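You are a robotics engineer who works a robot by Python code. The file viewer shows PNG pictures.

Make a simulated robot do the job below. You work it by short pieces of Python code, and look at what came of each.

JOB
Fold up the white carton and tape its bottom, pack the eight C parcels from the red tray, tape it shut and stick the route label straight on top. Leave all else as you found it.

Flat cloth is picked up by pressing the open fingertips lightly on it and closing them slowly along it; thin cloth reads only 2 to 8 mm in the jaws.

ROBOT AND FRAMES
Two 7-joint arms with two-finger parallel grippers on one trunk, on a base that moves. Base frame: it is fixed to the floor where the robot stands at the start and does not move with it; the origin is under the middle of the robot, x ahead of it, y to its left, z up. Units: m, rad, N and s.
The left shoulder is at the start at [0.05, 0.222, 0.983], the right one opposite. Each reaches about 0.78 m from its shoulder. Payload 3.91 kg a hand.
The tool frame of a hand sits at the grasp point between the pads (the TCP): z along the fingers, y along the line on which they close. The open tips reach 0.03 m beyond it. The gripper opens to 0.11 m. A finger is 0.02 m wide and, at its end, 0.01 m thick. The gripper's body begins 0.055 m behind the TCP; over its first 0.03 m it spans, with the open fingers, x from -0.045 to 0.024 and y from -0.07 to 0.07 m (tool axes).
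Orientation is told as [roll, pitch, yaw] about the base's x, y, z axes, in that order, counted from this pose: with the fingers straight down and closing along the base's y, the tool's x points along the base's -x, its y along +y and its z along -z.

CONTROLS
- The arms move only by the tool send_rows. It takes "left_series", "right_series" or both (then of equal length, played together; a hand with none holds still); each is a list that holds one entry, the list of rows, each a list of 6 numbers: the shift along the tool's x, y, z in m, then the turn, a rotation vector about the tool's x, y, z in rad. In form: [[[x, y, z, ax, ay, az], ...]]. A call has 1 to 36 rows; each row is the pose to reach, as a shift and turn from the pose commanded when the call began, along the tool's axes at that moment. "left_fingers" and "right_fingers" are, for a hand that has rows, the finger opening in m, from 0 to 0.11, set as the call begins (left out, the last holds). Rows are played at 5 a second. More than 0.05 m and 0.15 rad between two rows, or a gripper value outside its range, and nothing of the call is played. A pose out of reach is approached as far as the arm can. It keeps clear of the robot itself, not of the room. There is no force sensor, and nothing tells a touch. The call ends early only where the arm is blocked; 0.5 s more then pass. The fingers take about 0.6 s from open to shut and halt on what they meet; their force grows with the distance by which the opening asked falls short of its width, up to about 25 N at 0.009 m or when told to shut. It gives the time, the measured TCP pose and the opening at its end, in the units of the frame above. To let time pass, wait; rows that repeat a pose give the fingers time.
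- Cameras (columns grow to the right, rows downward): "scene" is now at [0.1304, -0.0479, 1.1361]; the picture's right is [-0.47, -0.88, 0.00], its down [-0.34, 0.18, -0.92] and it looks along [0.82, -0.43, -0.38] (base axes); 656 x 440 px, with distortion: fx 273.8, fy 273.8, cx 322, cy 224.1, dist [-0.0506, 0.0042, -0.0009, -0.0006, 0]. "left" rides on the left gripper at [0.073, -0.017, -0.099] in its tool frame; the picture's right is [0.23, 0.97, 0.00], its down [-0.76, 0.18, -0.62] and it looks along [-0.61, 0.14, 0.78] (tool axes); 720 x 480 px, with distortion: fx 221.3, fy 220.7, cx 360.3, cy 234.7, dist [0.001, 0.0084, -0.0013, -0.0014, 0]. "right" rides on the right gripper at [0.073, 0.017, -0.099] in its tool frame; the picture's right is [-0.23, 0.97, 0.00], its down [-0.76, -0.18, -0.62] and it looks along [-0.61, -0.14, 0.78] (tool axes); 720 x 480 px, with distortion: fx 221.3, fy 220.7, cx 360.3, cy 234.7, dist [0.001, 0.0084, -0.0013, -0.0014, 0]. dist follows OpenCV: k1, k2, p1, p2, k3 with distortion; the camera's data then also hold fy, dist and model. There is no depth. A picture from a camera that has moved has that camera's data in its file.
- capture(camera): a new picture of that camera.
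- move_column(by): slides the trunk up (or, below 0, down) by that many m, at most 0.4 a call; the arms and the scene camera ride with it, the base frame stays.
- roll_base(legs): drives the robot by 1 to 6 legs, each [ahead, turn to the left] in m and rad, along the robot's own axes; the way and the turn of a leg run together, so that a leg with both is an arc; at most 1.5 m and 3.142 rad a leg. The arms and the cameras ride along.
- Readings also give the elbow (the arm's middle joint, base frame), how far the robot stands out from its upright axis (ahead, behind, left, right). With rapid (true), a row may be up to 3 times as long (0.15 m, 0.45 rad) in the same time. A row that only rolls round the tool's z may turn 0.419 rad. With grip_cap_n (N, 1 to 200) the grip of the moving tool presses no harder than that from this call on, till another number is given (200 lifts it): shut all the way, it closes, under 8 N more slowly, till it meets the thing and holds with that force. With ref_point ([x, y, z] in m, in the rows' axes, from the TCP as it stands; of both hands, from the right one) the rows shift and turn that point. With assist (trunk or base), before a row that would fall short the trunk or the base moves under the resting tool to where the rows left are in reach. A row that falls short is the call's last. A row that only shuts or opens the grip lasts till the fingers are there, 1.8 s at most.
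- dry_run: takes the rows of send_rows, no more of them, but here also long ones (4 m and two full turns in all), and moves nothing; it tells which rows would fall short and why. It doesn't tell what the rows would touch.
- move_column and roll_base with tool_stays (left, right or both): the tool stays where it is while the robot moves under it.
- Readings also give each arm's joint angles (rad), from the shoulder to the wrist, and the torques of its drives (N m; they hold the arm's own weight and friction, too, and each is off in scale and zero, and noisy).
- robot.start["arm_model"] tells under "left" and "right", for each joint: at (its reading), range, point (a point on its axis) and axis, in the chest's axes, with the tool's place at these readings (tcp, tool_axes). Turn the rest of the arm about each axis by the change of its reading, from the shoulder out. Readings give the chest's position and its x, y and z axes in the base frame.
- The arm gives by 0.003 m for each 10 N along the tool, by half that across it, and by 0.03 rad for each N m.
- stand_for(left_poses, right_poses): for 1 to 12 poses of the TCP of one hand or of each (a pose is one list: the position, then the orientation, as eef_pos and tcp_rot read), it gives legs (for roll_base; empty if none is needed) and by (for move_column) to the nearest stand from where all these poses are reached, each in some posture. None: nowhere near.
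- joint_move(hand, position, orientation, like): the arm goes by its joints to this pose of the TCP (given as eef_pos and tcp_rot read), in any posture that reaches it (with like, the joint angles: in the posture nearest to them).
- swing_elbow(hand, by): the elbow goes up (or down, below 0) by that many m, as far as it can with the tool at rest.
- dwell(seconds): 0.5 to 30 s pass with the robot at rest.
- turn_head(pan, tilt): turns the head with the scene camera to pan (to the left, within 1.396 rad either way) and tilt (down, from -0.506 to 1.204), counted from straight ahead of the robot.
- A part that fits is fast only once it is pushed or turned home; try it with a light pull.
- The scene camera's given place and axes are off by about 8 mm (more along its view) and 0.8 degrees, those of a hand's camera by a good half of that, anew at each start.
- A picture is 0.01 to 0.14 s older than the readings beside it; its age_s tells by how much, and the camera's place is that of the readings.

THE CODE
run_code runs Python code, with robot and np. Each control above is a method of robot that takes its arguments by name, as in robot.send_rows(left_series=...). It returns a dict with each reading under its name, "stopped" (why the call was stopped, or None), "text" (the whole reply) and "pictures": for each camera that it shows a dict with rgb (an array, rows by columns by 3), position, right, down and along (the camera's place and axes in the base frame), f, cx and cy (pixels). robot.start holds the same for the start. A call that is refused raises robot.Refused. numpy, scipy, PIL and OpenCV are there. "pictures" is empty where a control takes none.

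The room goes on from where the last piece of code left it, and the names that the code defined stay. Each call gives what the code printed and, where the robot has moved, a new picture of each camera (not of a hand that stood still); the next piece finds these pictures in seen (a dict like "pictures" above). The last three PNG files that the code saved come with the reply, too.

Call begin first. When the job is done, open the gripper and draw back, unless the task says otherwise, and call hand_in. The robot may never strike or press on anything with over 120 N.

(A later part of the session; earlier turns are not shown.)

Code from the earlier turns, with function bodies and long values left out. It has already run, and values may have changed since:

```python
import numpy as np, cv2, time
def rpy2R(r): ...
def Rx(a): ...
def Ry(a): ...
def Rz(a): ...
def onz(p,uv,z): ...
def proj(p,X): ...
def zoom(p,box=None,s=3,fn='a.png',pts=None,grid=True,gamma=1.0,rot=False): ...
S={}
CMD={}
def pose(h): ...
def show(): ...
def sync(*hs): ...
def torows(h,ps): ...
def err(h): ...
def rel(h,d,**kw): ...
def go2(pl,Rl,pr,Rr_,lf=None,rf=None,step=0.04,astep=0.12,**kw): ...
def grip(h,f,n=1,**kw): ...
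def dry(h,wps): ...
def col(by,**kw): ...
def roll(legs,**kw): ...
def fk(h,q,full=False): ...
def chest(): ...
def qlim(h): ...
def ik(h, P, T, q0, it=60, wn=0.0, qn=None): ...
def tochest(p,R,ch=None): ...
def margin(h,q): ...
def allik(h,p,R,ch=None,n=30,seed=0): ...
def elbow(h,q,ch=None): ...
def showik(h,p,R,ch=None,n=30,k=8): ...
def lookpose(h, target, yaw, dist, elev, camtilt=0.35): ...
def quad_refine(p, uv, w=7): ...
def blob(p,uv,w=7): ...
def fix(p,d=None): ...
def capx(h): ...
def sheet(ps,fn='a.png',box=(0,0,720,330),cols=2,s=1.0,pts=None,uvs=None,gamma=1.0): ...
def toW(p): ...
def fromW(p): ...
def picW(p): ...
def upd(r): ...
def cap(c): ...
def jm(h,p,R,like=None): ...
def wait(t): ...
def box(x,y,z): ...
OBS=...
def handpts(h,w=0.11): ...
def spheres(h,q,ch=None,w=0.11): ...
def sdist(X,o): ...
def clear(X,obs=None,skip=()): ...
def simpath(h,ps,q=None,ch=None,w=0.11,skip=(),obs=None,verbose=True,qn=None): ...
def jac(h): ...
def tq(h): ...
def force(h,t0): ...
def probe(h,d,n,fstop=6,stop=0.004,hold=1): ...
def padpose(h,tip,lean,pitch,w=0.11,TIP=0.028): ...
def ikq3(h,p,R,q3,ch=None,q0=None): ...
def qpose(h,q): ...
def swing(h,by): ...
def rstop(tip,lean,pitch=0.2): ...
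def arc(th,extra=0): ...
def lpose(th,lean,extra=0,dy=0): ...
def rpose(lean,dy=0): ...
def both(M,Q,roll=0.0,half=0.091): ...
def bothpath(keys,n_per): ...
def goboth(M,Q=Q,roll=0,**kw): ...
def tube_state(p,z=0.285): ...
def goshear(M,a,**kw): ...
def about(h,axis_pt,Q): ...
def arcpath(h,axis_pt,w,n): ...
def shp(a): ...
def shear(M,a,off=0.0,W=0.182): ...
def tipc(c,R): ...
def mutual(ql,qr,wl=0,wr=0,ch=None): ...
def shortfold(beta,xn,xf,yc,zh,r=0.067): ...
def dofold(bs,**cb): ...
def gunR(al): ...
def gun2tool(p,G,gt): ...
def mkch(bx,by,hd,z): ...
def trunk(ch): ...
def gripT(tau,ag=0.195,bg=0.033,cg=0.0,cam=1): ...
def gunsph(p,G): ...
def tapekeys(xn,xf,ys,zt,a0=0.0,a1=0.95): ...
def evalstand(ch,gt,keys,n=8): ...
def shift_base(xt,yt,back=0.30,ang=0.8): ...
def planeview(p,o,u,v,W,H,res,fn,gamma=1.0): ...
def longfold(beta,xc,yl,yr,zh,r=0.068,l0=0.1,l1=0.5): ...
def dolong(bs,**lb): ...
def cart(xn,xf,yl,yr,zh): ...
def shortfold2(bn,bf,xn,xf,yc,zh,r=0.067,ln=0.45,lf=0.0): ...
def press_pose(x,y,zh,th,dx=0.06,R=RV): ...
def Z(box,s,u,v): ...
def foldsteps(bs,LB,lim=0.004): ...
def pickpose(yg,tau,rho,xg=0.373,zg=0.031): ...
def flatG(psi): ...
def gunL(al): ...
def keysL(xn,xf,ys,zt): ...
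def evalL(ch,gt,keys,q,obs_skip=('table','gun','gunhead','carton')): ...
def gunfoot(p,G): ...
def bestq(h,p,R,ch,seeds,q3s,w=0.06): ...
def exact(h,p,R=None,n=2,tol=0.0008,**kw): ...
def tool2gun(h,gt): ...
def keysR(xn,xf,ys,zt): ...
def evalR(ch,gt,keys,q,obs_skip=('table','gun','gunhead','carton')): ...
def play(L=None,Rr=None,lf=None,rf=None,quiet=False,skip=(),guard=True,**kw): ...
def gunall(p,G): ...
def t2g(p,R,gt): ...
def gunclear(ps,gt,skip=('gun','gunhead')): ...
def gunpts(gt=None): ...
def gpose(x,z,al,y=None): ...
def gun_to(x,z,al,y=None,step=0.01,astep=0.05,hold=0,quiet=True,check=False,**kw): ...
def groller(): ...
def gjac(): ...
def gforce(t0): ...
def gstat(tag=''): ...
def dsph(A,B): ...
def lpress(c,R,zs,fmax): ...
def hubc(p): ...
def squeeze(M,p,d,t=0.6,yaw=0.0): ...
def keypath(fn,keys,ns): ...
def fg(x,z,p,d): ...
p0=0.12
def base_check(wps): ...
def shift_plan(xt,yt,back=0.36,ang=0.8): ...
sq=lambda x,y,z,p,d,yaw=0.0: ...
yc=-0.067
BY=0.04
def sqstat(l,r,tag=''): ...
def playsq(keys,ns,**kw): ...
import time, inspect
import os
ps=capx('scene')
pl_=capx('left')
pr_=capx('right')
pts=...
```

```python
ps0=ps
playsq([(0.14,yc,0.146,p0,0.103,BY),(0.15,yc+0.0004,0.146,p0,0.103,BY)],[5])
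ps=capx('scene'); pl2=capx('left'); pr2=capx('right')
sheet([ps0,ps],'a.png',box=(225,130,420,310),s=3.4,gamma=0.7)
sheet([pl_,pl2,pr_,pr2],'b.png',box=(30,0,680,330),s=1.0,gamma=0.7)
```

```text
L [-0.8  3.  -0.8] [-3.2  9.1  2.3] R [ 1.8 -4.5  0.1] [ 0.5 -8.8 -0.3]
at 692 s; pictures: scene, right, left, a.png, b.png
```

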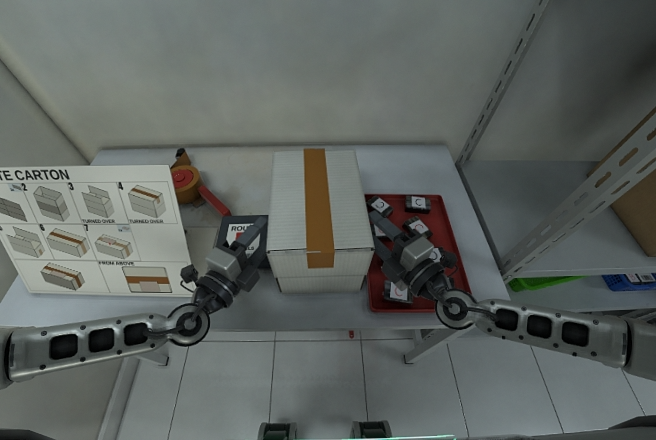

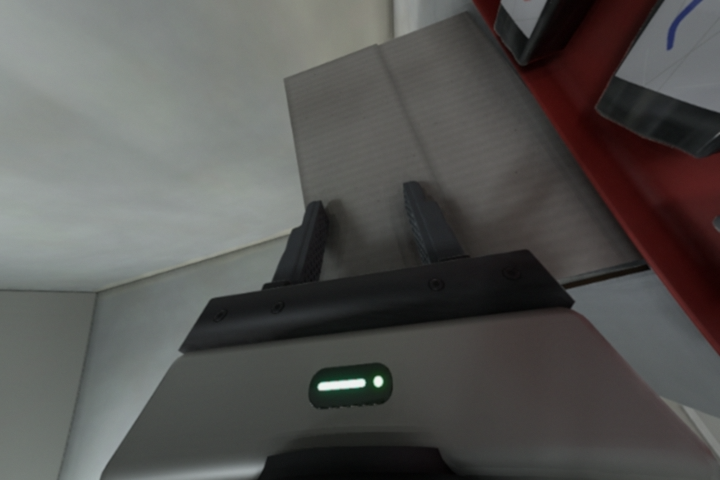

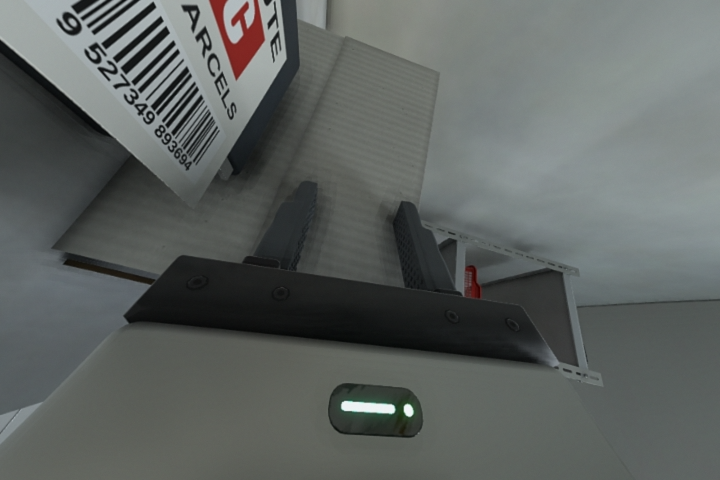

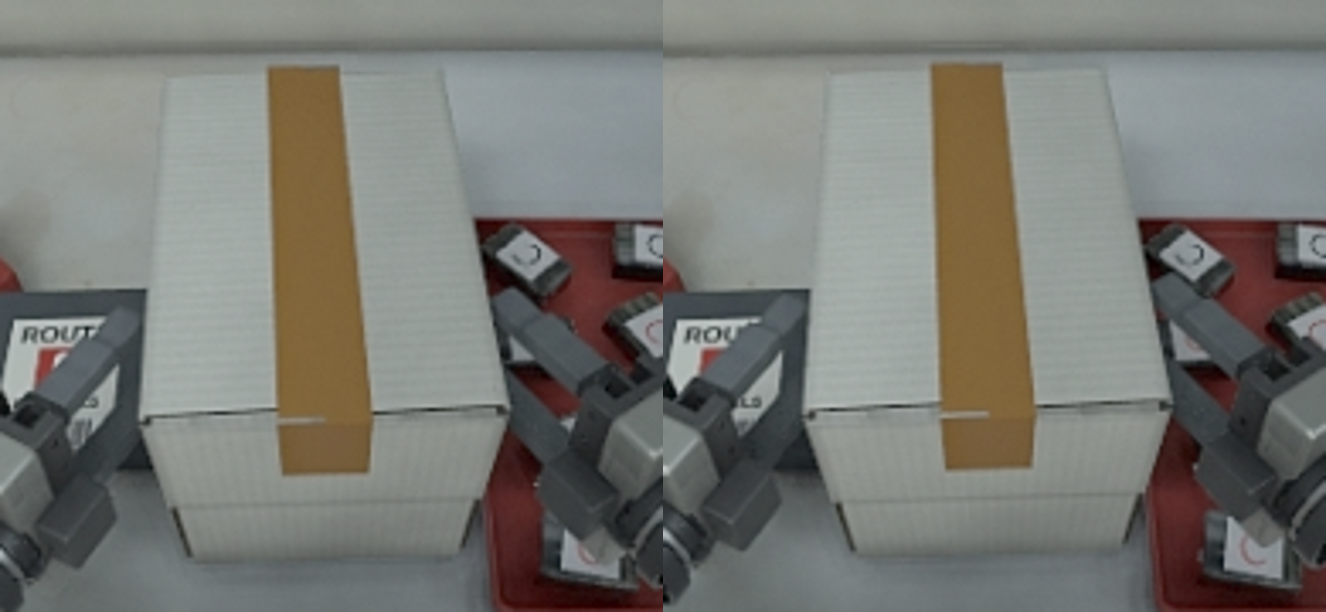

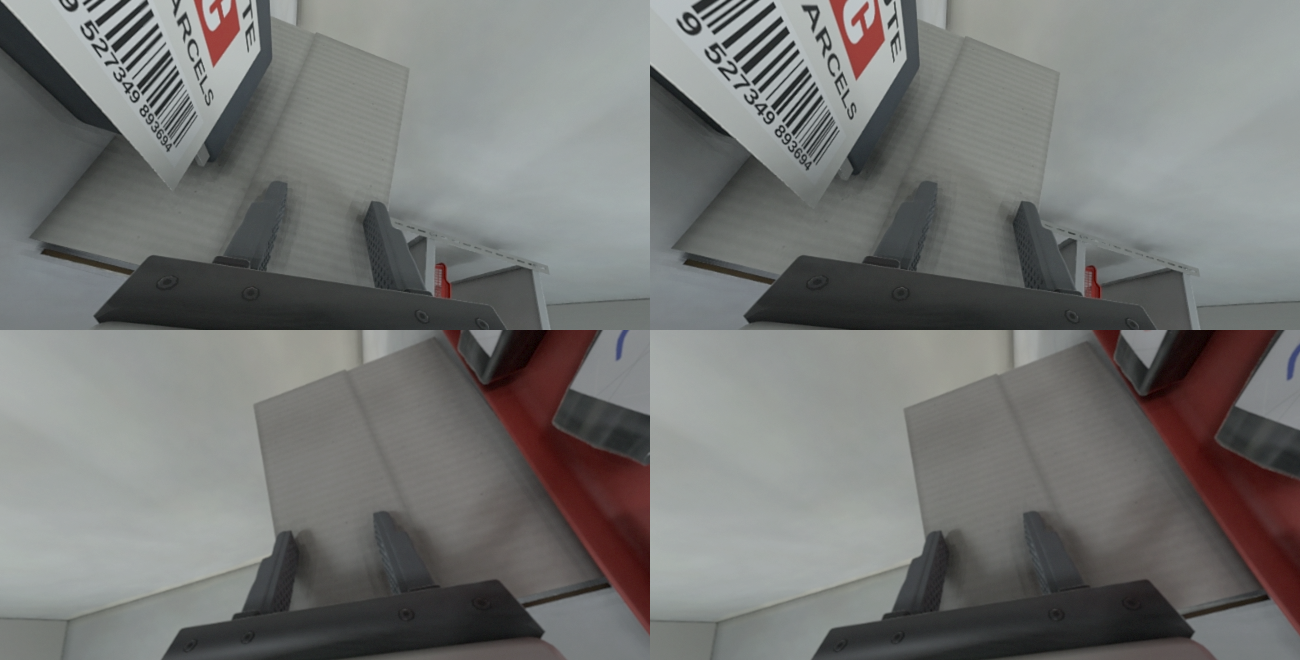

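```python
def cshift(pa,pb,box=(285,235,360,290)):
    g=lambda p:cv2.cvtColor(p['rgb'],cv2.COLOR_RGB2GRAY).astype(np.float32)[box[1]:box[3],box[0]:box[2]]
    M=np.eye(2,3,dtype=np.float32)
    cv2.findTransformECC(g(pa),g(pb),M,cv2.MOTION_TRANSLATION,(3,100,1e-6),None,1)
    c=np.array([(box[0]+box[2])/2,(box[1]+box[3])/2])
    return np.round((onz(pb,c+M[:,2],0.17)-onz(pa,c,0.17))*1000,1)
print('prev',cshift(ps0,ps))
playsq([(0.15,yc,0.146,p0,0.103,BY),(0.15,yc,0.146,p0,0.0995,BY)],[3])
ps1=capx('scene')
playsq([(0.15,yc,0.146,p0,0.0995,BY),(0.14,yc,0.146,p0,0.0995,BY)],[5])
ps2=capx('scene'); print('squeeze',cshift(ps,ps1),'move',cshift(ps1,ps2))
```

```text
prev [ 3.3 -0.3  0. ]
 L [ 1.3  7.8 -1.2] [-4.8 17.3  4.2] R [ 2.2 -7.9 -0. ] [  3.2 -15.2  -0.8]
 L [ 0.5  7.7 -0.2] [-2.9 15.9  3.6] R [ 2.5 -7.   0.3] [  5.5 -12.8  -1.9]
squeeze [ 0.7 -0.6  0. ] move [-7.6  0.2  0. ]
at 694 s; pictures: scene, right, left
```

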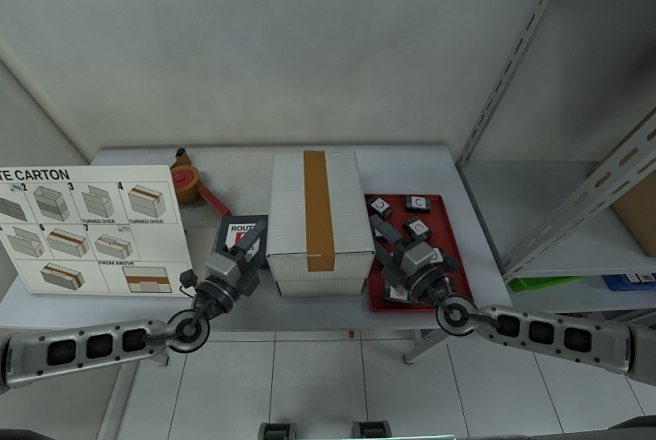

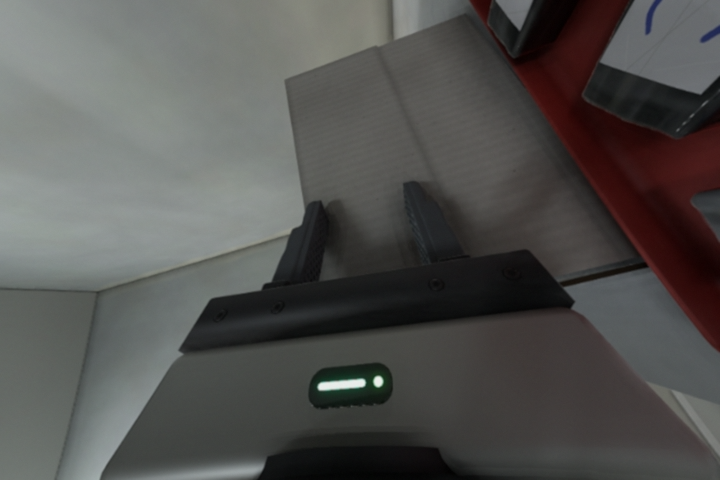

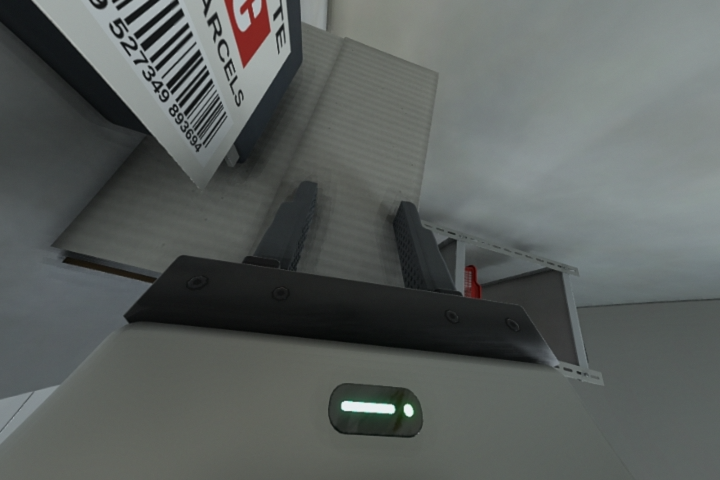

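```python
pl1=capx('left'); pr1=capx('right')
playsq([(0.14,yc,0.146,p0,0.0995,BY),(0.14,yc,0.154,p0,0.0995,BY)],[5])
ps3=capx('scene'); print('lift',cshift(ps2,ps3)); pl2=capx('left'); pr2=capx('right')
sheet([pl1,pl2,pr1,pr2],'b.png',box=(30,0,680,330),s=1.0,gamma=0.7)
```

```text
L [ 0.4  8.3 -1.6] [-4.3 16.7  2.4] R [ 0.6 -7.1 -0. ] [  3.4 -14.   -2.2]
lift [-0.3  0.2  0. ]
at 695 s; pictures: scene, right, left, b.png
```

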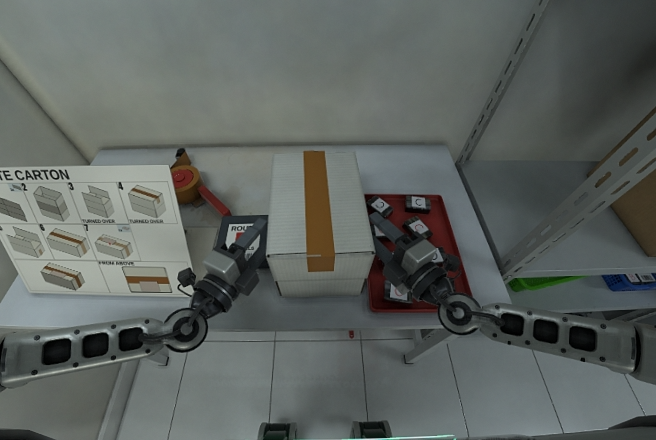

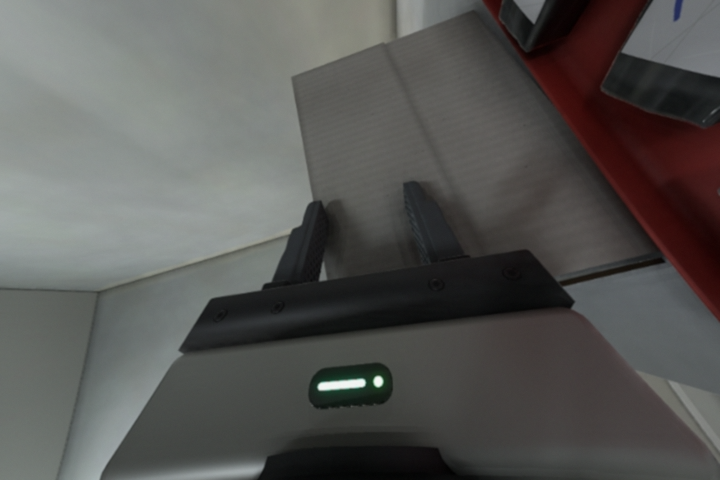

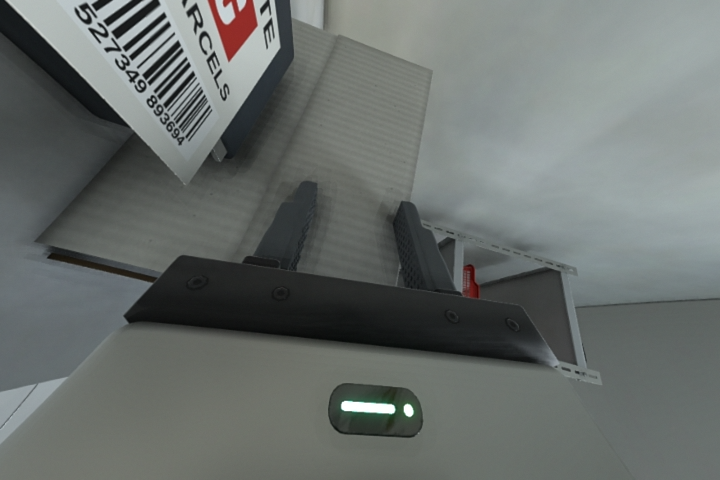

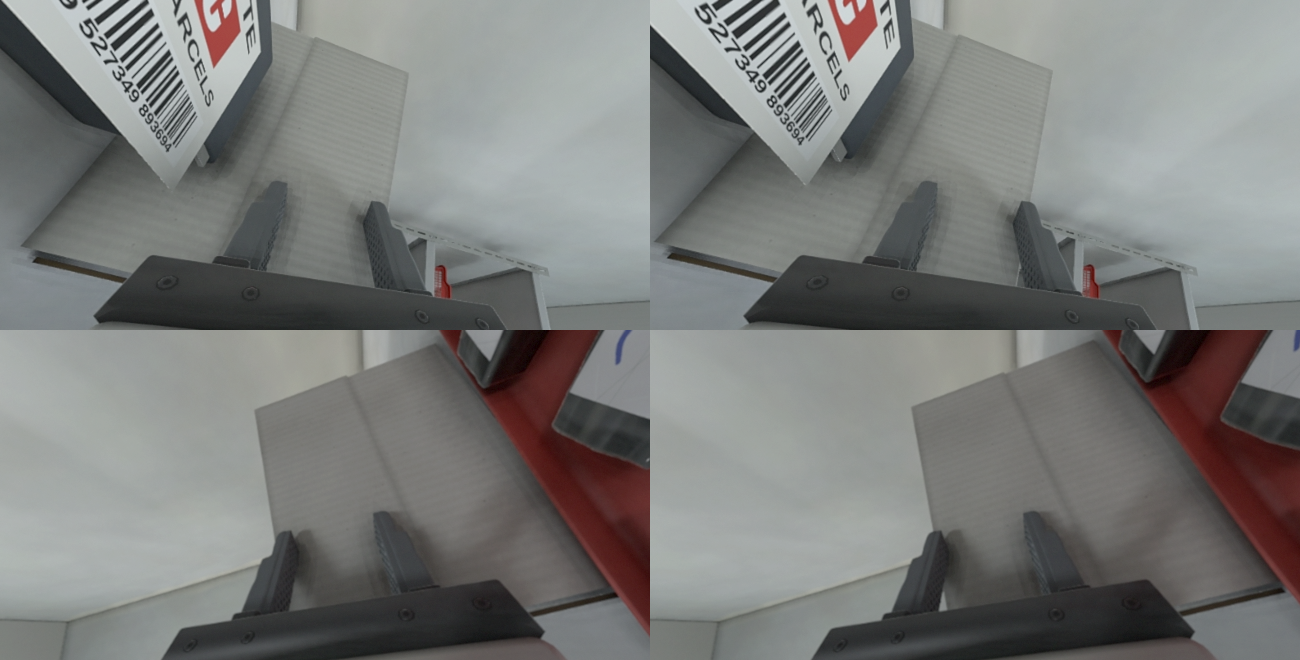

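```python
playsq([(0.14,yc,0.154,p0,0.0995,BY),(0.14,yc,0.154,p0,0.1045,BY),(0.14,yc,0.150,p0,0.1045,BY)],[3,2])
def sq2(x,y,z,p,dl,dr,yaw,tl,tr):
    return squeeze((x,y,z),p,dl,t=tl,yaw=yaw)[0],squeeze((x,y,z),p,dr,t=tr,yaw=yaw)[1]
for tr in(0.8,1.0,1.2,1.4):
    P=keypath(sq2,[(0.14,yc,0.15,p0,0.1045,0.1045,BY,0.55,0.55),(0.14,yc,0.15,p0,0.1045,0.1045,BY,tr,tr)],[10])
    print(tr); simpath('right',[p[1] for p in P],w=0.055,skip=['carton','gun','gunhead']); simpath('left',[p[0] for p in P],w=0.055,skip=['carton','gun','gunhead'])
print(OBS.keys())
```

```text
L [-0.7  2.2  0.2] [-3.1  8.6  3.2] R [-1.1 -2.8  1. ] [ 2.9 -5.2 -0.5]
0.8
right n 11 ikerr 0.000 margin 0.62 clear (0.045, 'tray', 8) q [ 0.58  0.95 -1.51  1.79 -1.93 -0.52  1.28]
left n 11 ikerr 0.000 margin 0.58 clear (0.018, 'card', 10) q [ 0.56  0.99 -1.55  1.85 -1.76 -0.6   1.1 ]
1.0
right n 11 ikerr 0.000 margin 0.57 clear (0.043, 'tray', 10) q [ 0.8   0.94 -1.74  1.67 -2.3  -0.62  1.73]
left n 11 ikerr 0.000 margin 0.58 clear (-0.008, 'card', 10) q [ 0.74  0.99 -1.72  1.74 -2.15 -0.62  1.56]
1.2
right n 11 ikerr 0.000 margin 0.33 clear (0.041, 'tray', 10) q [ 0.96  0.88 -1.9   1.51 -2.54 -0.8   2.03]
left n 11 ikerr 0.000 margin 0.43 clear (-0.014, 'card', 9) q [ 0.92  0.95 -1.88  1.59 -2.44 -0.76  1.9 ]
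1.4
right n 11 ikerr 0.000 margin 0.17 clear (0.039, 'tray', 10) q [ 1.05  0.78 -2.    1.33 -2.7  -1.01  2.22]
left n 11 ikerr 0.000 margin 0.23 clear (-0.013, 'card', 6) q [ 1.02  0.86 -1.99  1.42 -2.63 -0.95  2.13]
dict_keys(['table', 'wall', 'lwall', 'card', 'cardleg', 'disp', 'tray', 'shelf', 'gun', 'gunhead', 'carton'])
at 697 s; pictures: scene, right
```

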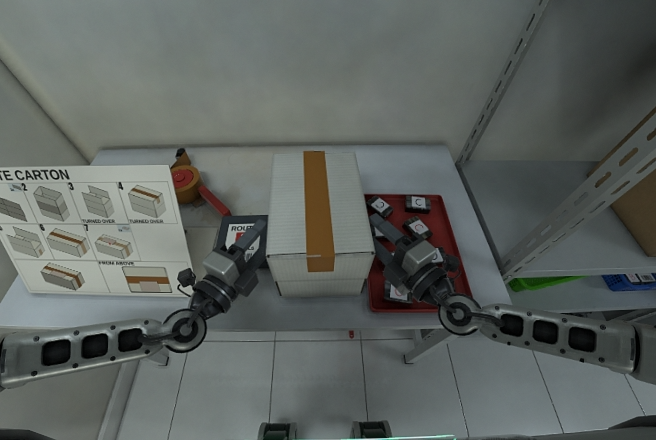

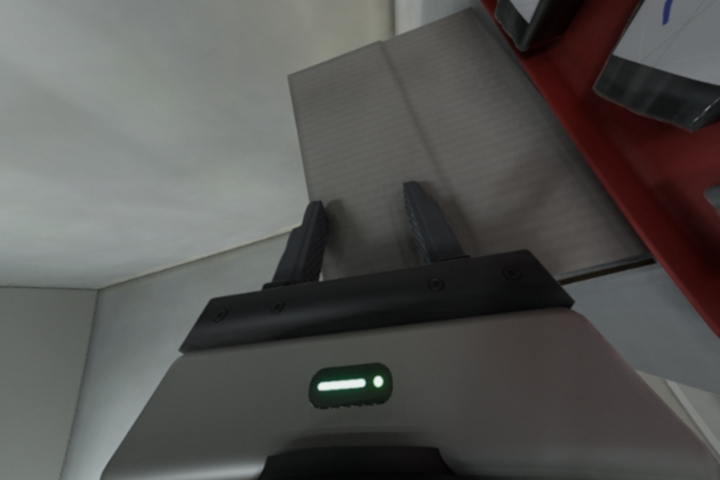

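```python
def playsq2(keys,ns,**kw):
    P=keypath(sq2,keys,ns)[1:]
    ok=play([p[0] for p in P],[p[1] for p in P],skip=('carton',),quiet=True,**kw); sqstat(*P[-1]); return ok
K=lambda x=0.14,z=0.15,dl=0.1045,dr=0.1045,tl=0.55,tr=0.55:(x,yc,z,p0,dl,dr,BY,tl,tr)
playsq2([K(),K(dl=0.109,dr=0.113),K(dl=0.109,dr=0.113,tr=1.3),K(dl=0.109,dr=0.111,tr=1.3)],[2,10,2])
tl0=tq('left'); tr0=tq('right'); psa=capx('scene')
last=K(dl=0.109,dr=0.111,tr=1.3)
for dl,dr in((0.107,0.108),(0.1055,0.106),(0.1045,0.104),(0.1035,0.1025)):
    k=K(dl=dl,dr=dr,tr=1.3); playsq2([last,k],[2]); last=k
psb=capx('scene'); print(cshift(psa,psb))
```

```text
L [-0.9 -0.6  0.7] [-0.6  0.2  0.8] R [ 0.2 -2.2  0.5] [-7.5 -2.2  0.6]
 L [-2.3 -0.6  0.6] [-0.6  2.   1. ] R [ 0.9 -0.4 -0.3] [-0.3 -0.6  0.8]
 L [-2.4  0.8  0.6] [-1.7  4.4  1.6] R [ 0.4 -1.6 -1. ] [ 0.  -1.4 -0.2]
 L [-2.2  1.9  0.4] [-2.8  9.3  3.1] R [ 0.6 -3.3 -1. ] [-0.8 -5.7  1.2]
 L [-2.   2.9  0.2] [-0.6  7.4  1. ] R [ 0.6 -4.6 -1. ] [ 1.2 -7.   0.7]
[0.5 0.7 0. ]
at 702 s; pictures: scene, right
```

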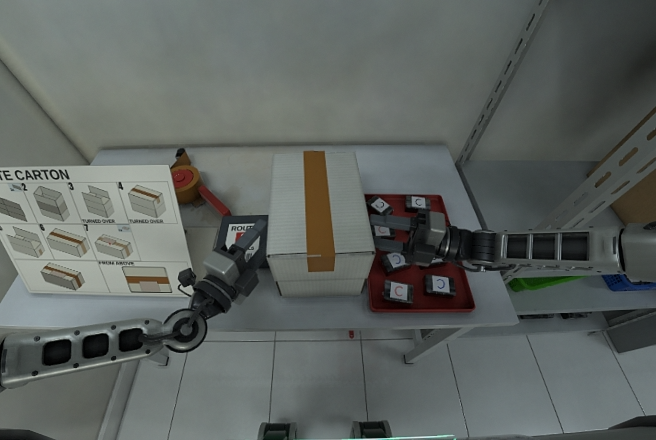

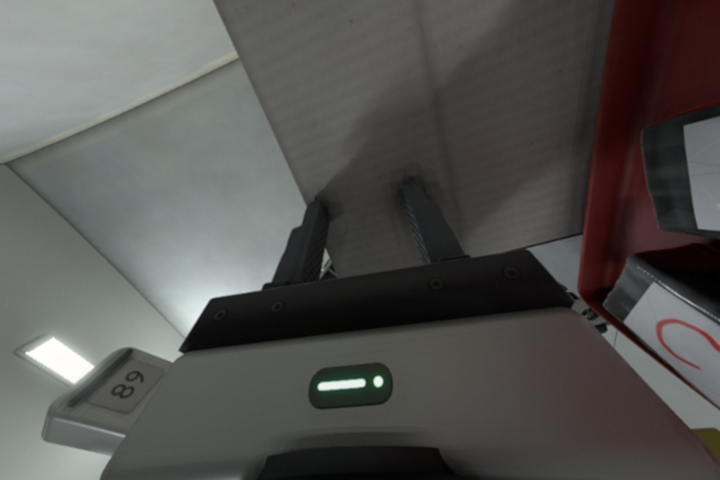

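```python
a=K(dl=0.1035,dr=0.1025,tr=1.3); b=K(z=0.142,dl=0.1035,dr=0.1025,tr=1.3)
playsq2([a,b],[4]); psc=capx('scene'); print(cshift(psb,psc))
c=K(z=0.152,dl=0.1035,dr=0.1025,tr=1.3)
playsq2([b,c],[4]); psd=capx('scene'); print(cshift(psc,psd))
d=K(x=0.15,z=0.152,dl=0.1035,dr=0.1025,tr=1.3)
playsq2([c,d],[4]); pse=capx('scene'); print(cshift(psd,pse))
```

```text
L [0.5 4.9 0.1] [-2.4 11.   3.1] R [-0.6 -3.7  2.4] [-0.8 -9.2  6.1]
[-0.3  0.7  0. ]
 L [-1.   3.3 -0. ] [-1.   8.9  1.6] R [-0.2 -4.3 -2.7] [-0.9 -7.9 -2. ]
[7.1 3.  0. ]
 L [-0.3  2.4 -0.3] [-2.5  9.7  2.5] R [-0.6 -5.  -1.5] [-1.8 -8.1  0. ]
[10.7  0.4  0. ]
at 706 s; pictures: scene, right, left
```

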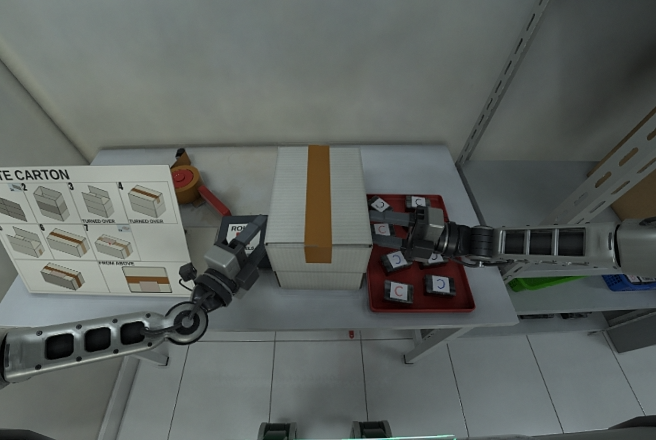

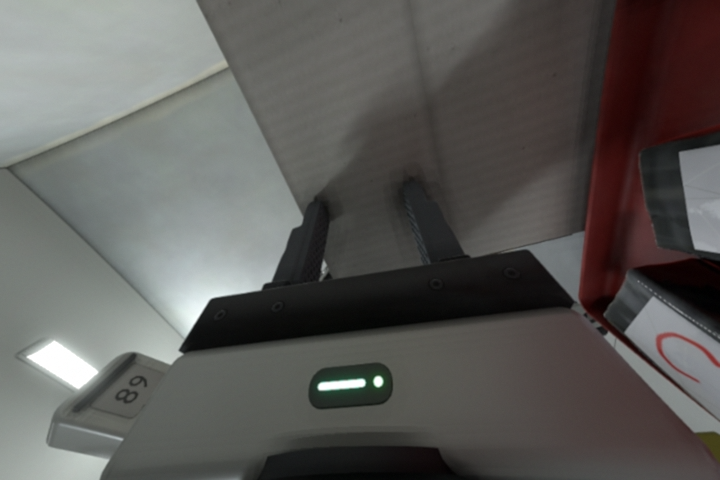

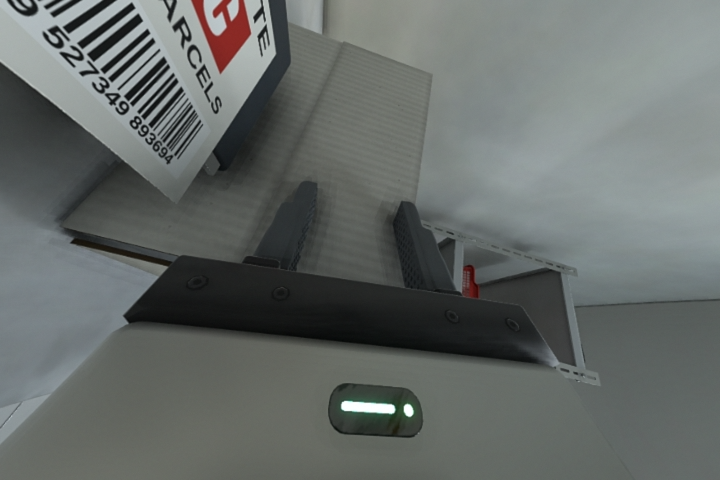

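```python
e=K(x=0.14,z=0.152,dl=0.1035,dr=0.1025,tr=1.3); f=K(x=0.14,z=0.144,dl=0.1035,dr=0.1025,tr=1.3)
playsq2([d,e,f],[3,3]); print(cshift(psb,capx('scene')))
last=f; lt=1.3
for t in(1.0,0.8):
    a=K(z=0.144,dl=0.108,dr=0.112,tr=lt); b=K(z=0.15,dl=0.108,dr=0.112,tr=t); c=K(z=0.15,dl=0.108,dr=0.110,tr=t)
    playsq2([last,a,b,c],[2,4,1]); tl0=tq('left'); tr0=tq('right')
    d=K(z=0.15,dl=0.1035,dr=0.1025,tr=t); playsq2([c,d],[3])
    e=K(z=0.143,dl=0.1035,dr=0.1025,tr=t); print('t',t); playsq2([d,e],[3]); last=e; lt=t
    print(cshift(psb,capx('scene')))
```

```text
L [-0.5  2.5 -0.8] [-1.7  9.6  2.5] R [ 1.1 -4.5  0.7] [-2.  -9.1  3. ]
[4.1 3.4 0. ]
 L [-0.6 -0.1  0.5] [-2.6  2.4  1.6] R [-0.3 -1.5  0.3] [ 3.7  1.3 -1.1]
 L [-0.5  3.9 -0. ] [ 1.9  7.1 -0.1] R [ 0.2 -4.7  0.2] [ 2.5 -6.3  1.2]
t 1.0
 L [-0.5  6.4  0.2] [0.3 8.5 1.2] R [ 0.2 -5.   2.5] [-0.9 -8.6  5.5]
[4.  5.1 0. ]
 L [-1.4  0.9 -0.5] [ 3.  -2.  -1.9] R [-0.7 -1.5  0.5] [ 4.8  2.7 -2.2]
 L [ 0.7  3.6 -0.8] [-2.1 10.4  2.6] R [ 0.5 -3.8  0.7] [ 1.1 -9.7  1. ]
t 0.8
 L [-0.1  4.9 -0.1] [-2.5 10.6  2.7] R [-0.4 -4.   1.9] [-0.7 -9.8  5.7]
[6.4 5.1 0. ]
at 715 s; pictures: scene, right, left
```

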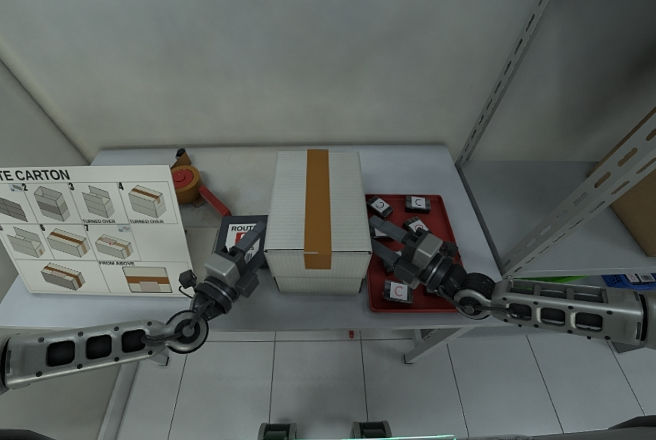

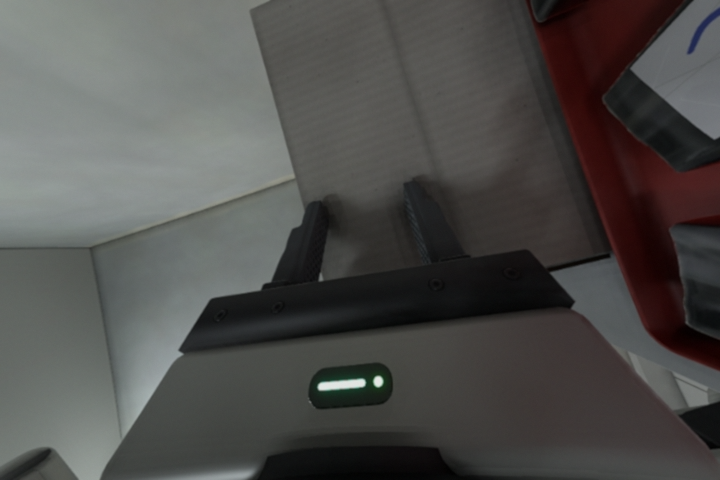

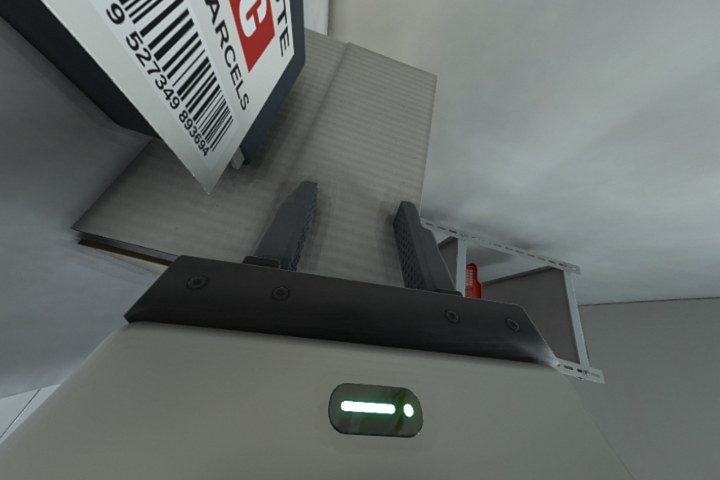

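```python
def simboth(fn,keys,ns,w=0.055,skip=('carton','gun','gunhead'),ch=None,q0=None):
    P=keypath(fn,keys,ns)
    out={}
    for i,h in enumerate(('left','right')):
        out[h]=simpath(h,[p[i] for p in P],w=w,skip=list(skip),ch=ch,q=None if q0 is None else q0[h])[0]
    return out
def KK(x,y,z,p,d,yaw=BY,t=0.95): return (x,y,z,p,d,d,yaw,t,t)
for xs,xe in((0.09,0.12),(0.08,0.14),(0.10,0.16)):
  for t in(0.92,1.0):
    print(xs,xe,t)
    keys=[K(z=0.143,dl=0.1035,dr=0.1025,tr=0.8),K(x=xs,z=0.143,dl=0.1035,dr=0.1025,tr=0.8),KK(xs,yc,0.148,0.12,0.112,t=t),KK(xs,yc,0.148,0.12,0.102,t=t),KK(xs,-0.073,0.262,0.3,0.102,0.02,t),KK(xs+0.01,-0.073,0.262,1.0,0.102,0,t),KK(xe,-0.073,0.24,1.69,0.102,0,t),KK(xe,-0.073,0.19,1.69,0.102,0,t),KK(xe,-0.073,0.19,1.69,0.115,0,t)]
    o=simboth(sq2,keys,[3,6,2,6,8,8,3,2])
    print('  maxstep',[np.round(np.abs(np.diff(np.array(o[h]),axis=0)).max(),2) for h in o])
```

```text
0.09 0.12 0.92
left n 39 ikerr 0.000 margin 0.00 clear (0.025, 'disp', 0) q [ 1.8   0.78 -2.53  1.76  0.03  0.59  1.2 ]
right n 39 ikerr 0.000 margin 0.00 clear (0.038, 'tray', 0) q [ 1.8   0.77 -2.53  1.75  0.03  0.6   1.19]
  maxstep [np.float64(0.24), np.float64(0.28)]
0.09 0.12 1.0
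left n 39 ikerr 0.097 margin 0.00 clear (0.025, 'disp', 0) q [ 1.76  0.79 -2.57  2.06 -1.83 -0.19  3.  ]
right n 39 ikerr 0.098 margin 0.00 clear (0.038, 'tray', 0) q [ 1.76  0.78 -2.57  2.06 -1.83 -0.19  3.  ]
  maxstep [np.float64(0.42), np.float64(0.28)]
0.08 0.14 0.92
left n 39 ikerr 0.000 margin 0.00 clear (0.025, 'disp', 0) q [ 1.79  0.73 -2.53  1.67  0.08  0.65  1.18]
right n 39 ikerr 0.000 margin 0.00 clear (0.038, 'tray', 0) q [ 1.79  0.72 -2.53  1.67  0.09  0.65  1.17]
  maxstep [np.float64(0.25), np.float64(0.28)]
0.08 0.14 1.0
left n 39 ikerr 0.000 margin 0.20 clear (0.024, 'card', 38) q [ 0.97  0.96 -1.39  1.65 -0.87  0.89  1.8 ]
right n 39 ikerr 0.105 margin 0.00 clear (0.038, 'tray', 0) q [ 1.76  0.75 -2.57  2.02 -1.81 -0.21  3.  ]
  maxstep [np.float64(0.24), np.float64(0.32)]
0.1 0.16 0.92
left n 39 ikerr 0.000 margin 0.00 clear (0.012, 'card', 38) q [ 1.78  0.68 -2.54  1.58  0.13  0.7   1.16]
right n 39 ikerr 0.000 margin 0.10 clear (0.038, 'tray', 0) q [ 1.73  0.72 -2.44  1.58 -0.01  0.7   1.26]
  maxstep [np.float64(0.24), np.float64(0.28)]
0.1 0.16 1.0
left n 39 ikerr 0.113 margin 0.00 clear (0.021, 'card', 9) q [ 1.77  0.73 -2.57  1.98 -1.78 -0.22  3.  ]
right n 39 ikerr 0.113 margin 0.00 clear (0.038, 'tray', 0) q [ 1.77  0.72 -2.57  1.98 -1.78 -0.22  3.  ]
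  maxstep [np.float64(0.36), np.float64(0.25)]
at 715 s; pictures: none, as the robot has not moved
```

```python
print(qlim('left').T, qlim('right').T)
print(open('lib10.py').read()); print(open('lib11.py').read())
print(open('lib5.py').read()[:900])
```

```text
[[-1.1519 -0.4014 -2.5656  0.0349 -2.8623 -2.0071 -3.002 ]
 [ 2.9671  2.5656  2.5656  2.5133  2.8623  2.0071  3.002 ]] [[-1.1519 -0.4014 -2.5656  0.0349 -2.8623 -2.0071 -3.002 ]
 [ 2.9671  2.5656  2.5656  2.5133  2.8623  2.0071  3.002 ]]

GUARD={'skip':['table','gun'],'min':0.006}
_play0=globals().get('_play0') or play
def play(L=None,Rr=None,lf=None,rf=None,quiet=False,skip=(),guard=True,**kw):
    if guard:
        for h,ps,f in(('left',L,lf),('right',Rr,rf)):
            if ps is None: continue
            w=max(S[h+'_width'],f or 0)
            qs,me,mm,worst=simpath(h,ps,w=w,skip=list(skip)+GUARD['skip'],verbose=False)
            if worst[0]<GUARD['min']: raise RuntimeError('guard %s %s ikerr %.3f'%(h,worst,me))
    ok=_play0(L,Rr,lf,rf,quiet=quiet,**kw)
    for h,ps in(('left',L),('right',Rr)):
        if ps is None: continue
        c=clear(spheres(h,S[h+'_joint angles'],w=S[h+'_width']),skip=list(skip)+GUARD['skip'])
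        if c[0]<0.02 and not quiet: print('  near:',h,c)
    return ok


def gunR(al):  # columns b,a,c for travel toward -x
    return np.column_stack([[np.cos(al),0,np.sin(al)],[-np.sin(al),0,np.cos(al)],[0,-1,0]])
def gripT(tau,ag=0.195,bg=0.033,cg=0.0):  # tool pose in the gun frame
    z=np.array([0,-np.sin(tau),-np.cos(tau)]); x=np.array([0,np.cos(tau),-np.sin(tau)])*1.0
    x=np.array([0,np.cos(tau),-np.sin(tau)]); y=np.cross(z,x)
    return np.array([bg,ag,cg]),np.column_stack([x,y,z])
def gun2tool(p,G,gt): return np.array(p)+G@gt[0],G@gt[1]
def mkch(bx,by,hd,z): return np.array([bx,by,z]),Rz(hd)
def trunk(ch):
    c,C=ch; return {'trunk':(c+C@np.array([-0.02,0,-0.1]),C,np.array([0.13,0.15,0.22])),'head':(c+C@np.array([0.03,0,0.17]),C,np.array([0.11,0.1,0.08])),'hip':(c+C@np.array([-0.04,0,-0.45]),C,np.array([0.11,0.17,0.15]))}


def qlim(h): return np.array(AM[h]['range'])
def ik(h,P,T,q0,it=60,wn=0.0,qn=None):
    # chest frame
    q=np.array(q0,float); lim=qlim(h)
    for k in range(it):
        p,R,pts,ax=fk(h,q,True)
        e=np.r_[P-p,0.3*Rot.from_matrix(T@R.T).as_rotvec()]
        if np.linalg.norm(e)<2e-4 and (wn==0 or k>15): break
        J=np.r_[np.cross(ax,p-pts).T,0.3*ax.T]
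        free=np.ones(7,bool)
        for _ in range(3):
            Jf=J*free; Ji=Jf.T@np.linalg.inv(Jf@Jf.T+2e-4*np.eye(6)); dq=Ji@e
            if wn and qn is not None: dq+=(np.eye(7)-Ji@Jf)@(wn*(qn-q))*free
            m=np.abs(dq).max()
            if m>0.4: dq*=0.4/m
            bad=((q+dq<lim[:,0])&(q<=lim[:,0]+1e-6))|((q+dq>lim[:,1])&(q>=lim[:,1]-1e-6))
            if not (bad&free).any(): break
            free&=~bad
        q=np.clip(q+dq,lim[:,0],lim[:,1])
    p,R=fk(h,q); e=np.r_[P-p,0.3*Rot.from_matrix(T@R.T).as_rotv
at 715 s; pictures: none, as the robot has not moved
```

```python
def squeeze2(M,p,d,t,yaw,flip):
    Q=Rz(yaw)@Ry(p-np.pi/2); M=np.array(M,float); e=Rz(yaw)@np.array([0,1.,0]); F=Rz(np.pi if flip else 0)
    return tipc(M+d*e,Q@Rx(-t)@rpy2R([0,0,-np.pi/2])@F),tipc(M-d*e,Q@Rx(t)@rpy2R([0,0,np.pi/2])@F)
t0_=time.time()
for flip in(0,1):
  fn=lambda x,y,z,p,d,yaw,t:squeeze2((x,y,z),p,d,t,yaw,flip)
  for bx,cz in((-0.275,0.49),(-0.36,0.49),(-0.42,0.49),(-0.275,0.36),(-0.36,0.36),(-0.43,0.36),(-0.36,0.28)):
    ch=mkch(bx,-0.073,0,cz); xs,xe,t=0.09,0.13,0.95
    keys=[(xs,yc,0.148,0.12,0.102,BY,t),(xs,-0.073,0.262,0.3,0.102,0.02,t),(xs+0.01,-0.073,0.262,1.0,0.102,0,t),(xe,-0.073,0.24,1.69,0.102,0,t),(xe,-0.073,0.19,1.69,0.102,0,t)]
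    P=[p[0] for p in keypath(fn,keys,[3,6,6,2])]
    res=[]
    for q in allik('left',*P[0],ch=ch,n=14):
        qs,me,mm,wo=simpath('left',P,q=q,ch=ch,w=0.055,skip=['carton','gun','gunhead'],verbose=False); qs=np.array(qs)
        if me<0.003 and q[0]<1.5 and abs(q[2])<2.2: res.append((round(min(mm,np.abs(qs[:,5]).min()),2),round(mm,2),wo,np.round(q,2),np.round(qs[-1],2),np.round(elbow('left',q,ch),2)))
    res.sort(key=lambda r:-r[0]); print('flip',flip,bx,cz)
    for r in res[:2]: print('   ',*r)
print(time.time()-t0_)
```

```text
flip 0 -0.275 0.49
    0.0 0.2 (0.038, 'card', 0) [ 0.2   1.02 -1.18  1.88 -2.36 -0.47  1.53] [ 0.53  0.79 -0.74  1.71 -1.35  1.18  2.08] [-0.18  0.39  0.32]
    0.0 0.0 (0.038, 'card', 0) [-0.25 -0.4   0.53  1.88 -1.83  1.51 -0.02] [ 0.27  0.11  0.07  1.71 -2.01  1.92  2.  ] [-0.28  0.04  0.22]
flip 0 -0.36 0.49
    0.0 0.0 (0.038, 'card', 0) [ 0.   -0.33  0.52  1.65 -1.92  1.43  0.02] [ 0.56  0.03  0.13  1.3  -2.18  1.92  1.83] [-0.29  0.06  0.21]
flip 0 -0.42 0.49
    0.24 0.24 (0.038, 'card', 0) [ 0.08  0.04  0.12  1.44 -1.59  1.03  0.09] [ 0.81  0.17 -0.16  0.88 -1.94  1.69  1.76] [-0.33  0.16  0.2 ]
    0.0 0.0 (0.038, 'card', 0) [ 0.24 -0.35  0.65  1.44 -2.05  1.45 -0.02] [ 0.84 -0.08  0.4   0.88 -2.54  1.89  1.59] [-0.29  0.06  0.22]
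flip 0 -0.275 0.36
flip 0 -0.36 0.36
    0.14 0.14 (0.038, 'card', 0) [-0.08  0.23  0.03  2.05 -1.73  0.93  0.66] [ 0.75  0.33 -0.22  1.48 -1.69  1.81  2.27] [-0.31  0.22  0.07]
    0.04 0.04 (0.038, 'card', 0) [-0.07  0.11  0.11  2.05  1.35 -1.06 -2.51] [ 0.74  0.23 -0.09  1.48  1.33 -1.91 -0.89] [-0.31  0.18  0.06]
flip 0 -0.43 0.36
    0.35 0.35 (0.038, 'card', 0) [ 0.19  0.5  -0.27  1.8  -1.51  0.64  0.64] [ 1.07  0.41 -0.61  1.03 -1.44  1.6   2.06] [-0.31  0.29  0.11]
    0.12 0.12 (0.038, 'card', 0) [ 0.15  0.16  0.04  1.8   1.38 -1.   -2.53] [ 0.98  0.21 -0.19  1.03  1.3  -1.83 -1.1 ] [-0.32  0.2   0.07]
flip 0 -0.36 0.28
    0.23 0.23 (0.038, 'card', 0) [ 0.08  0.65 -0.17  2.22 -1.77  0.64  1.13] [ 1.01  0.54 -0.5   1.49 -1.37  1.66  2.42] [-0.27  0.33  0.04]
    0.12 0.12 (0.038, 'card', 0) [ 0.05  0.35  0.01  2.22  1.3  -0.95 -2.12] [ 0.93  0.37 -0.27  1.49  1.58 -1.84 -0.71] [-0.28  0.25  0.  ]
flip 1 -0.275 0.49
    0.0 0.01 (0.038, 'disp', 0) [ 0.31  1.04 -1.32  1.88 -2.24 -0.52 -1.7 ] [ 1.77  0.74 -2.5   1.71  0.1   0.61 -1.99] [-0.17  0.4   0.33]
    0.0 0.0 (0.038, 'disp', 0) [-0.25  0.78 -0.54  1.88  2.81 -0.38 -0.7 ] [ 1.6   0.85 -2.24  1.71  2.86 -0.62  1.44] [-0.26  0.35  0.27]
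flip 1 -0.36 0.49
    0.0 0.0 (0.038, 'disp', 0) [ 0.11  0.75 -0.73  1.65  2.86 -0.39 -0.6 ] [ 1.49  0.68 -2.08  1.3   2.86 -0.86  1.47] [-0.27  0.34  0.27]
    0.0 0.0 (0.038, 'disp', 0) [ 0.05 -0.4   0.62  1.65  1.15 -1.51 -0.01] [ 0.56  0.03  0.13  1.3   0.96 -1.92  1.83] [-0.28  0.04  0.21]
flip 1 -0.42 0.49
    0.0 0.0 (0.038, 'disp', 0) [ 1.05  0.78 -1.99  1.44 -1.96 -0.72 -1.47] [ 1.59  0.35 -2.54  0.88 -2.82 -1.09  1.2 ] [-0.18  0.34  0.37]
    0.0 0.0 (0.038, 'disp', 0) [ 0.2  -0.3   0.56  1.44  1.16 -1.4   0.  ] [ 0.84 -0.08  0.4   0.88  0.61 -1.89  1.59] [-0.3   0.07  0.21]
flip 1 -0.275 0.36
flip 1 -0.36 0.36
    0.05 0.26 (0.038, 'disp', 0) [ 0.68  1.14 -1.27  2.06 -2.   -0.21 -1.61] [ 1.07  0.75 -0.97  1.48 -1.12  1.3  -0.96] [-0.22  0.41  0.25]
    0.03 0.27 (0.038, 'disp', 0) [ 1.14  1.14 -1.81  2.05 -1.72 -0.4  -1.79] [ 1.91  0.71 -2.28  1.48 -0.13  0.92 -1.53] [-0.18  0.41  0.3 ]
flip 1 -0.43 0.36
    0.36 0.42 (0.038, 'disp', 0) [ 0.3   0.71 -0.52  1.8  -1.25  0.41 -2.58] [ 1.2   0.53 -0.98  1.03 -1.14  1.44 -1.13] [-0.3   0.34  0.14]
    0.0 0.0 (0.038, 'disp', 0) [ 0.26 -0.3   0.45  1.8   1.06 -1.46  0.43] [ 0.97  0.09  0.04  1.03  1.06 -1.95  1.99] [-0.29  0.07  0.09]
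flip 1 -0.36 0.28
    0.19 0.23 (0.038, 'disp', 0) [ 0.33  1.07 -0.61  2.22 -1.75  0.19 -1.81] [ 1.12  0.67 -0.74  1.49 -1.2   1.49 -0.77] [-0.24  0.4   0.14]
    0.07 0.23 (0.038, 'disp', 0) [ 0.52  1.16 -0.84  2.22 -1.95  0.07 -1.55] [ 1.19  0.72 -0.86  1.49 -1.12  1.43 -0.8 ] [-0.23  0.42  0.17]
13.697721242904663
at 715 s; pictures: none, as the robot has not moved
```

```python
a=K(z=0.146,dl=0.12,dr=0.12,tr=0.8); b=K(x=0.0,z=0.19,dl=0.14,dr=0.14,tl=0.6,tr=0.6)
playsq2([last,a,b],[2,5])
print(roll([[-0.155,0]])['stopped']); wait(.5); sync(); show()
```

```text
L [-0.3  0.1 -0.5] [12.1 -6.4 -1.5] R [ 0.1 -0.9  0.8] [16.   6.9 -4.3]
base [-0.4323 -0.074  -0.001 ]
None
left [-0.1785  0.0839  0.1926] [ 1.469 -0.071 -2.126] w 0.0551 q [0.194, 1.227, -1.62, 2.267, -1.653, -0.983, 0.644] elb [-0.3585  0.4224  0.3722]
right [-0.1667 -0.218   0.1934] [-1.474 -0.072  2.208] w 0.0553 q [0.253, 1.216, -1.602, 2.246, -1.667, -0.869, 0.693] elb [-0.3541 -0.5671  0.3721]
base [-0.4328 -0.074  -0.001 ] chest [-0.4306 -0.0734  0.4897] travel [-0.485, -0.002] t 719.2
at 719 s; pictures: scene, right, left
```

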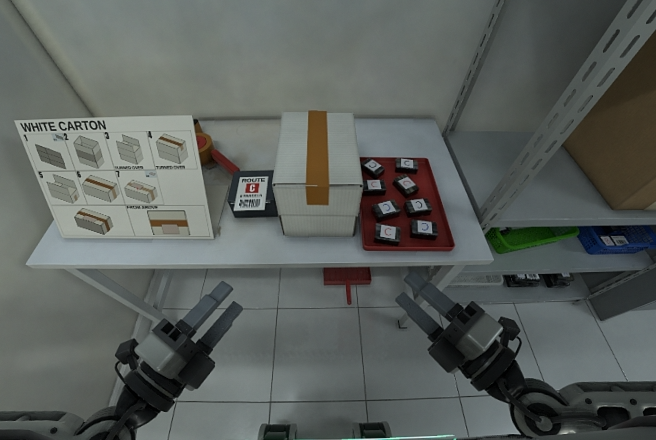

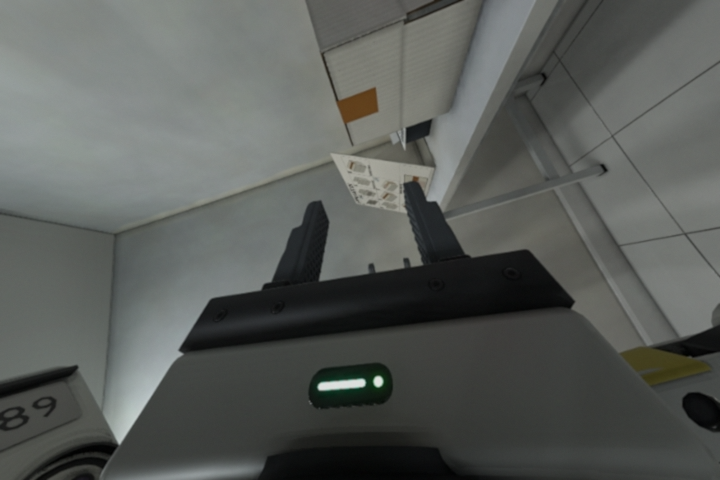

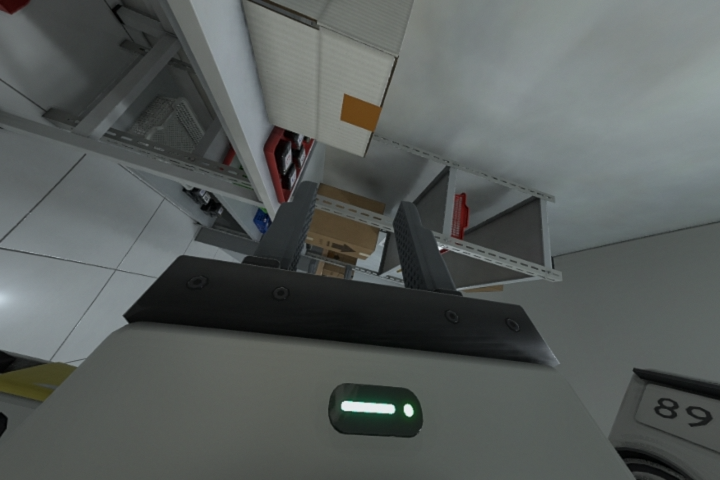

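```python
go2(CMD['left'][0]+[0.06,0,0.08],None,CMD['right'][0]+[0.06,0,0.08],None,quiet=True)
col(-0.13); wait(.5); sync(); show()
TOE=0.95
pre=sq(-0.05,yc,0.17,0.12,0.125,BY)
qq={}
for i,h in enumerate(('left','right')):
    P,T=tochest(*pre[i]); q,e=ik(h,P,T,[0.0,0.5,-0.2,2.0,-1.5,0.6,0.64]); qq[h]=q; print(h,q,e,elbow(h,q))
o=simboth(sq,[(-0.05,yc,0.17,0.12,0.125,BY),(0.11,yc,0.15,0.12,0.115,BY),(0.11,yc,0.15,0.12,0.102,BY),(0.065,yc,0.15,0.12,0.102,BY),(0.10,yc,0.148,0.12,0.102,BY),(0.09,-0.073,0.262,0.3,0.102,0.02),(0.1,-0.073,0.262,1.0,0.102,0),(0.13,-0.073,0.24,1.69,0.102,0),(0.13,-0.073,0.19,1.69,0.102,0)],[4,2,2,2,3,6,6,2],q0=qq)
print(np.round(np.array(o['left'])[::2],2))
```

```text
left [-0.116   0.0842  0.1426] [ 1.47  -0.071 -2.124] w 0.0551 q [0.386, 1.361, -1.466, 2.484, -1.286, -0.798, 0.515] elb [-0.3466  0.4364  0.287 ]
right [-0.1058 -0.2197  0.1419] [-1.474 -0.072  2.208] w 0.0553 q [0.44, 1.337, -1.443, 2.443, -1.288, -0.677, 0.555] elb [-0.3423 -0.5825  0.2804]
base [-0.4329 -0.0708 -0.004 ] chest [-0.431  -0.0726  0.361 ] travel [-0.355, 0.128] t 723.7
left [-0.3643  0.6728 -0.0037  2.3025 -1.4663  0.5483  0.6685] 2.5204178456634562e-05 [-0.444   0.3351  0.1364]
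right [-0.2433  0.6539 -0.0587  2.2325 -1.4271  0.6432  0.6463] 7.917024642714687e-06 [-0.42   -0.4749  0.1262]
left n 28 ikerr 0.000 margin 0.21 clear (0.02, 'card', 4) q [ 1.07  0.42 -0.64  1.03 -1.42  1.59  2.05]
right n 28 ikerr 0.000 margin 0.28 clear (0.042, 'tray', 10) q [ 1.08  0.42 -0.66  1.02 -1.41  1.58  2.05]
[[-0.36  0.67 -0.    2.3  -1.47  0.55  0.67]
 [-0.02  0.62 -0.17  2.04 -1.48  0.59  0.69]
 [ 0.25  0.51 -0.26  1.71 -1.44  0.67  0.59]
 [ 0.27  0.49 -0.29  1.72 -1.48  0.65  0.62]
 [ 0.12  0.56 -0.27  1.9  -1.51  0.59  0.67]
 [ 0.23  0.51 -0.29  1.76 -1.48  0.64  0.62]
 [ 0.4   0.65 -0.35  1.92 -1.69  0.68  1.18]
 [ 0.56  0.68 -0.38  1.95 -1.74  0.85  1.51]
 [ 0.68  0.68 -0.42  1.87 -1.69  1.01  1.71]
 [ 0.8   0.65 -0.47  1.76 -1.62  1.17  1.86]
 [ 0.91  0.61 -0.51  1.61 -1.54  1.31  1.98]
 [ 1.01  0.55 -0.56  1.42 -1.48  1.45  2.06]
 [ 1.11  0.47 -0.61  1.18 -1.42  1.57  2.12]
 [ 1.11  0.43 -0.63  1.04 -1.41  1.61  2.1 ]]
at 724 s; pictures: scene, right, left
```

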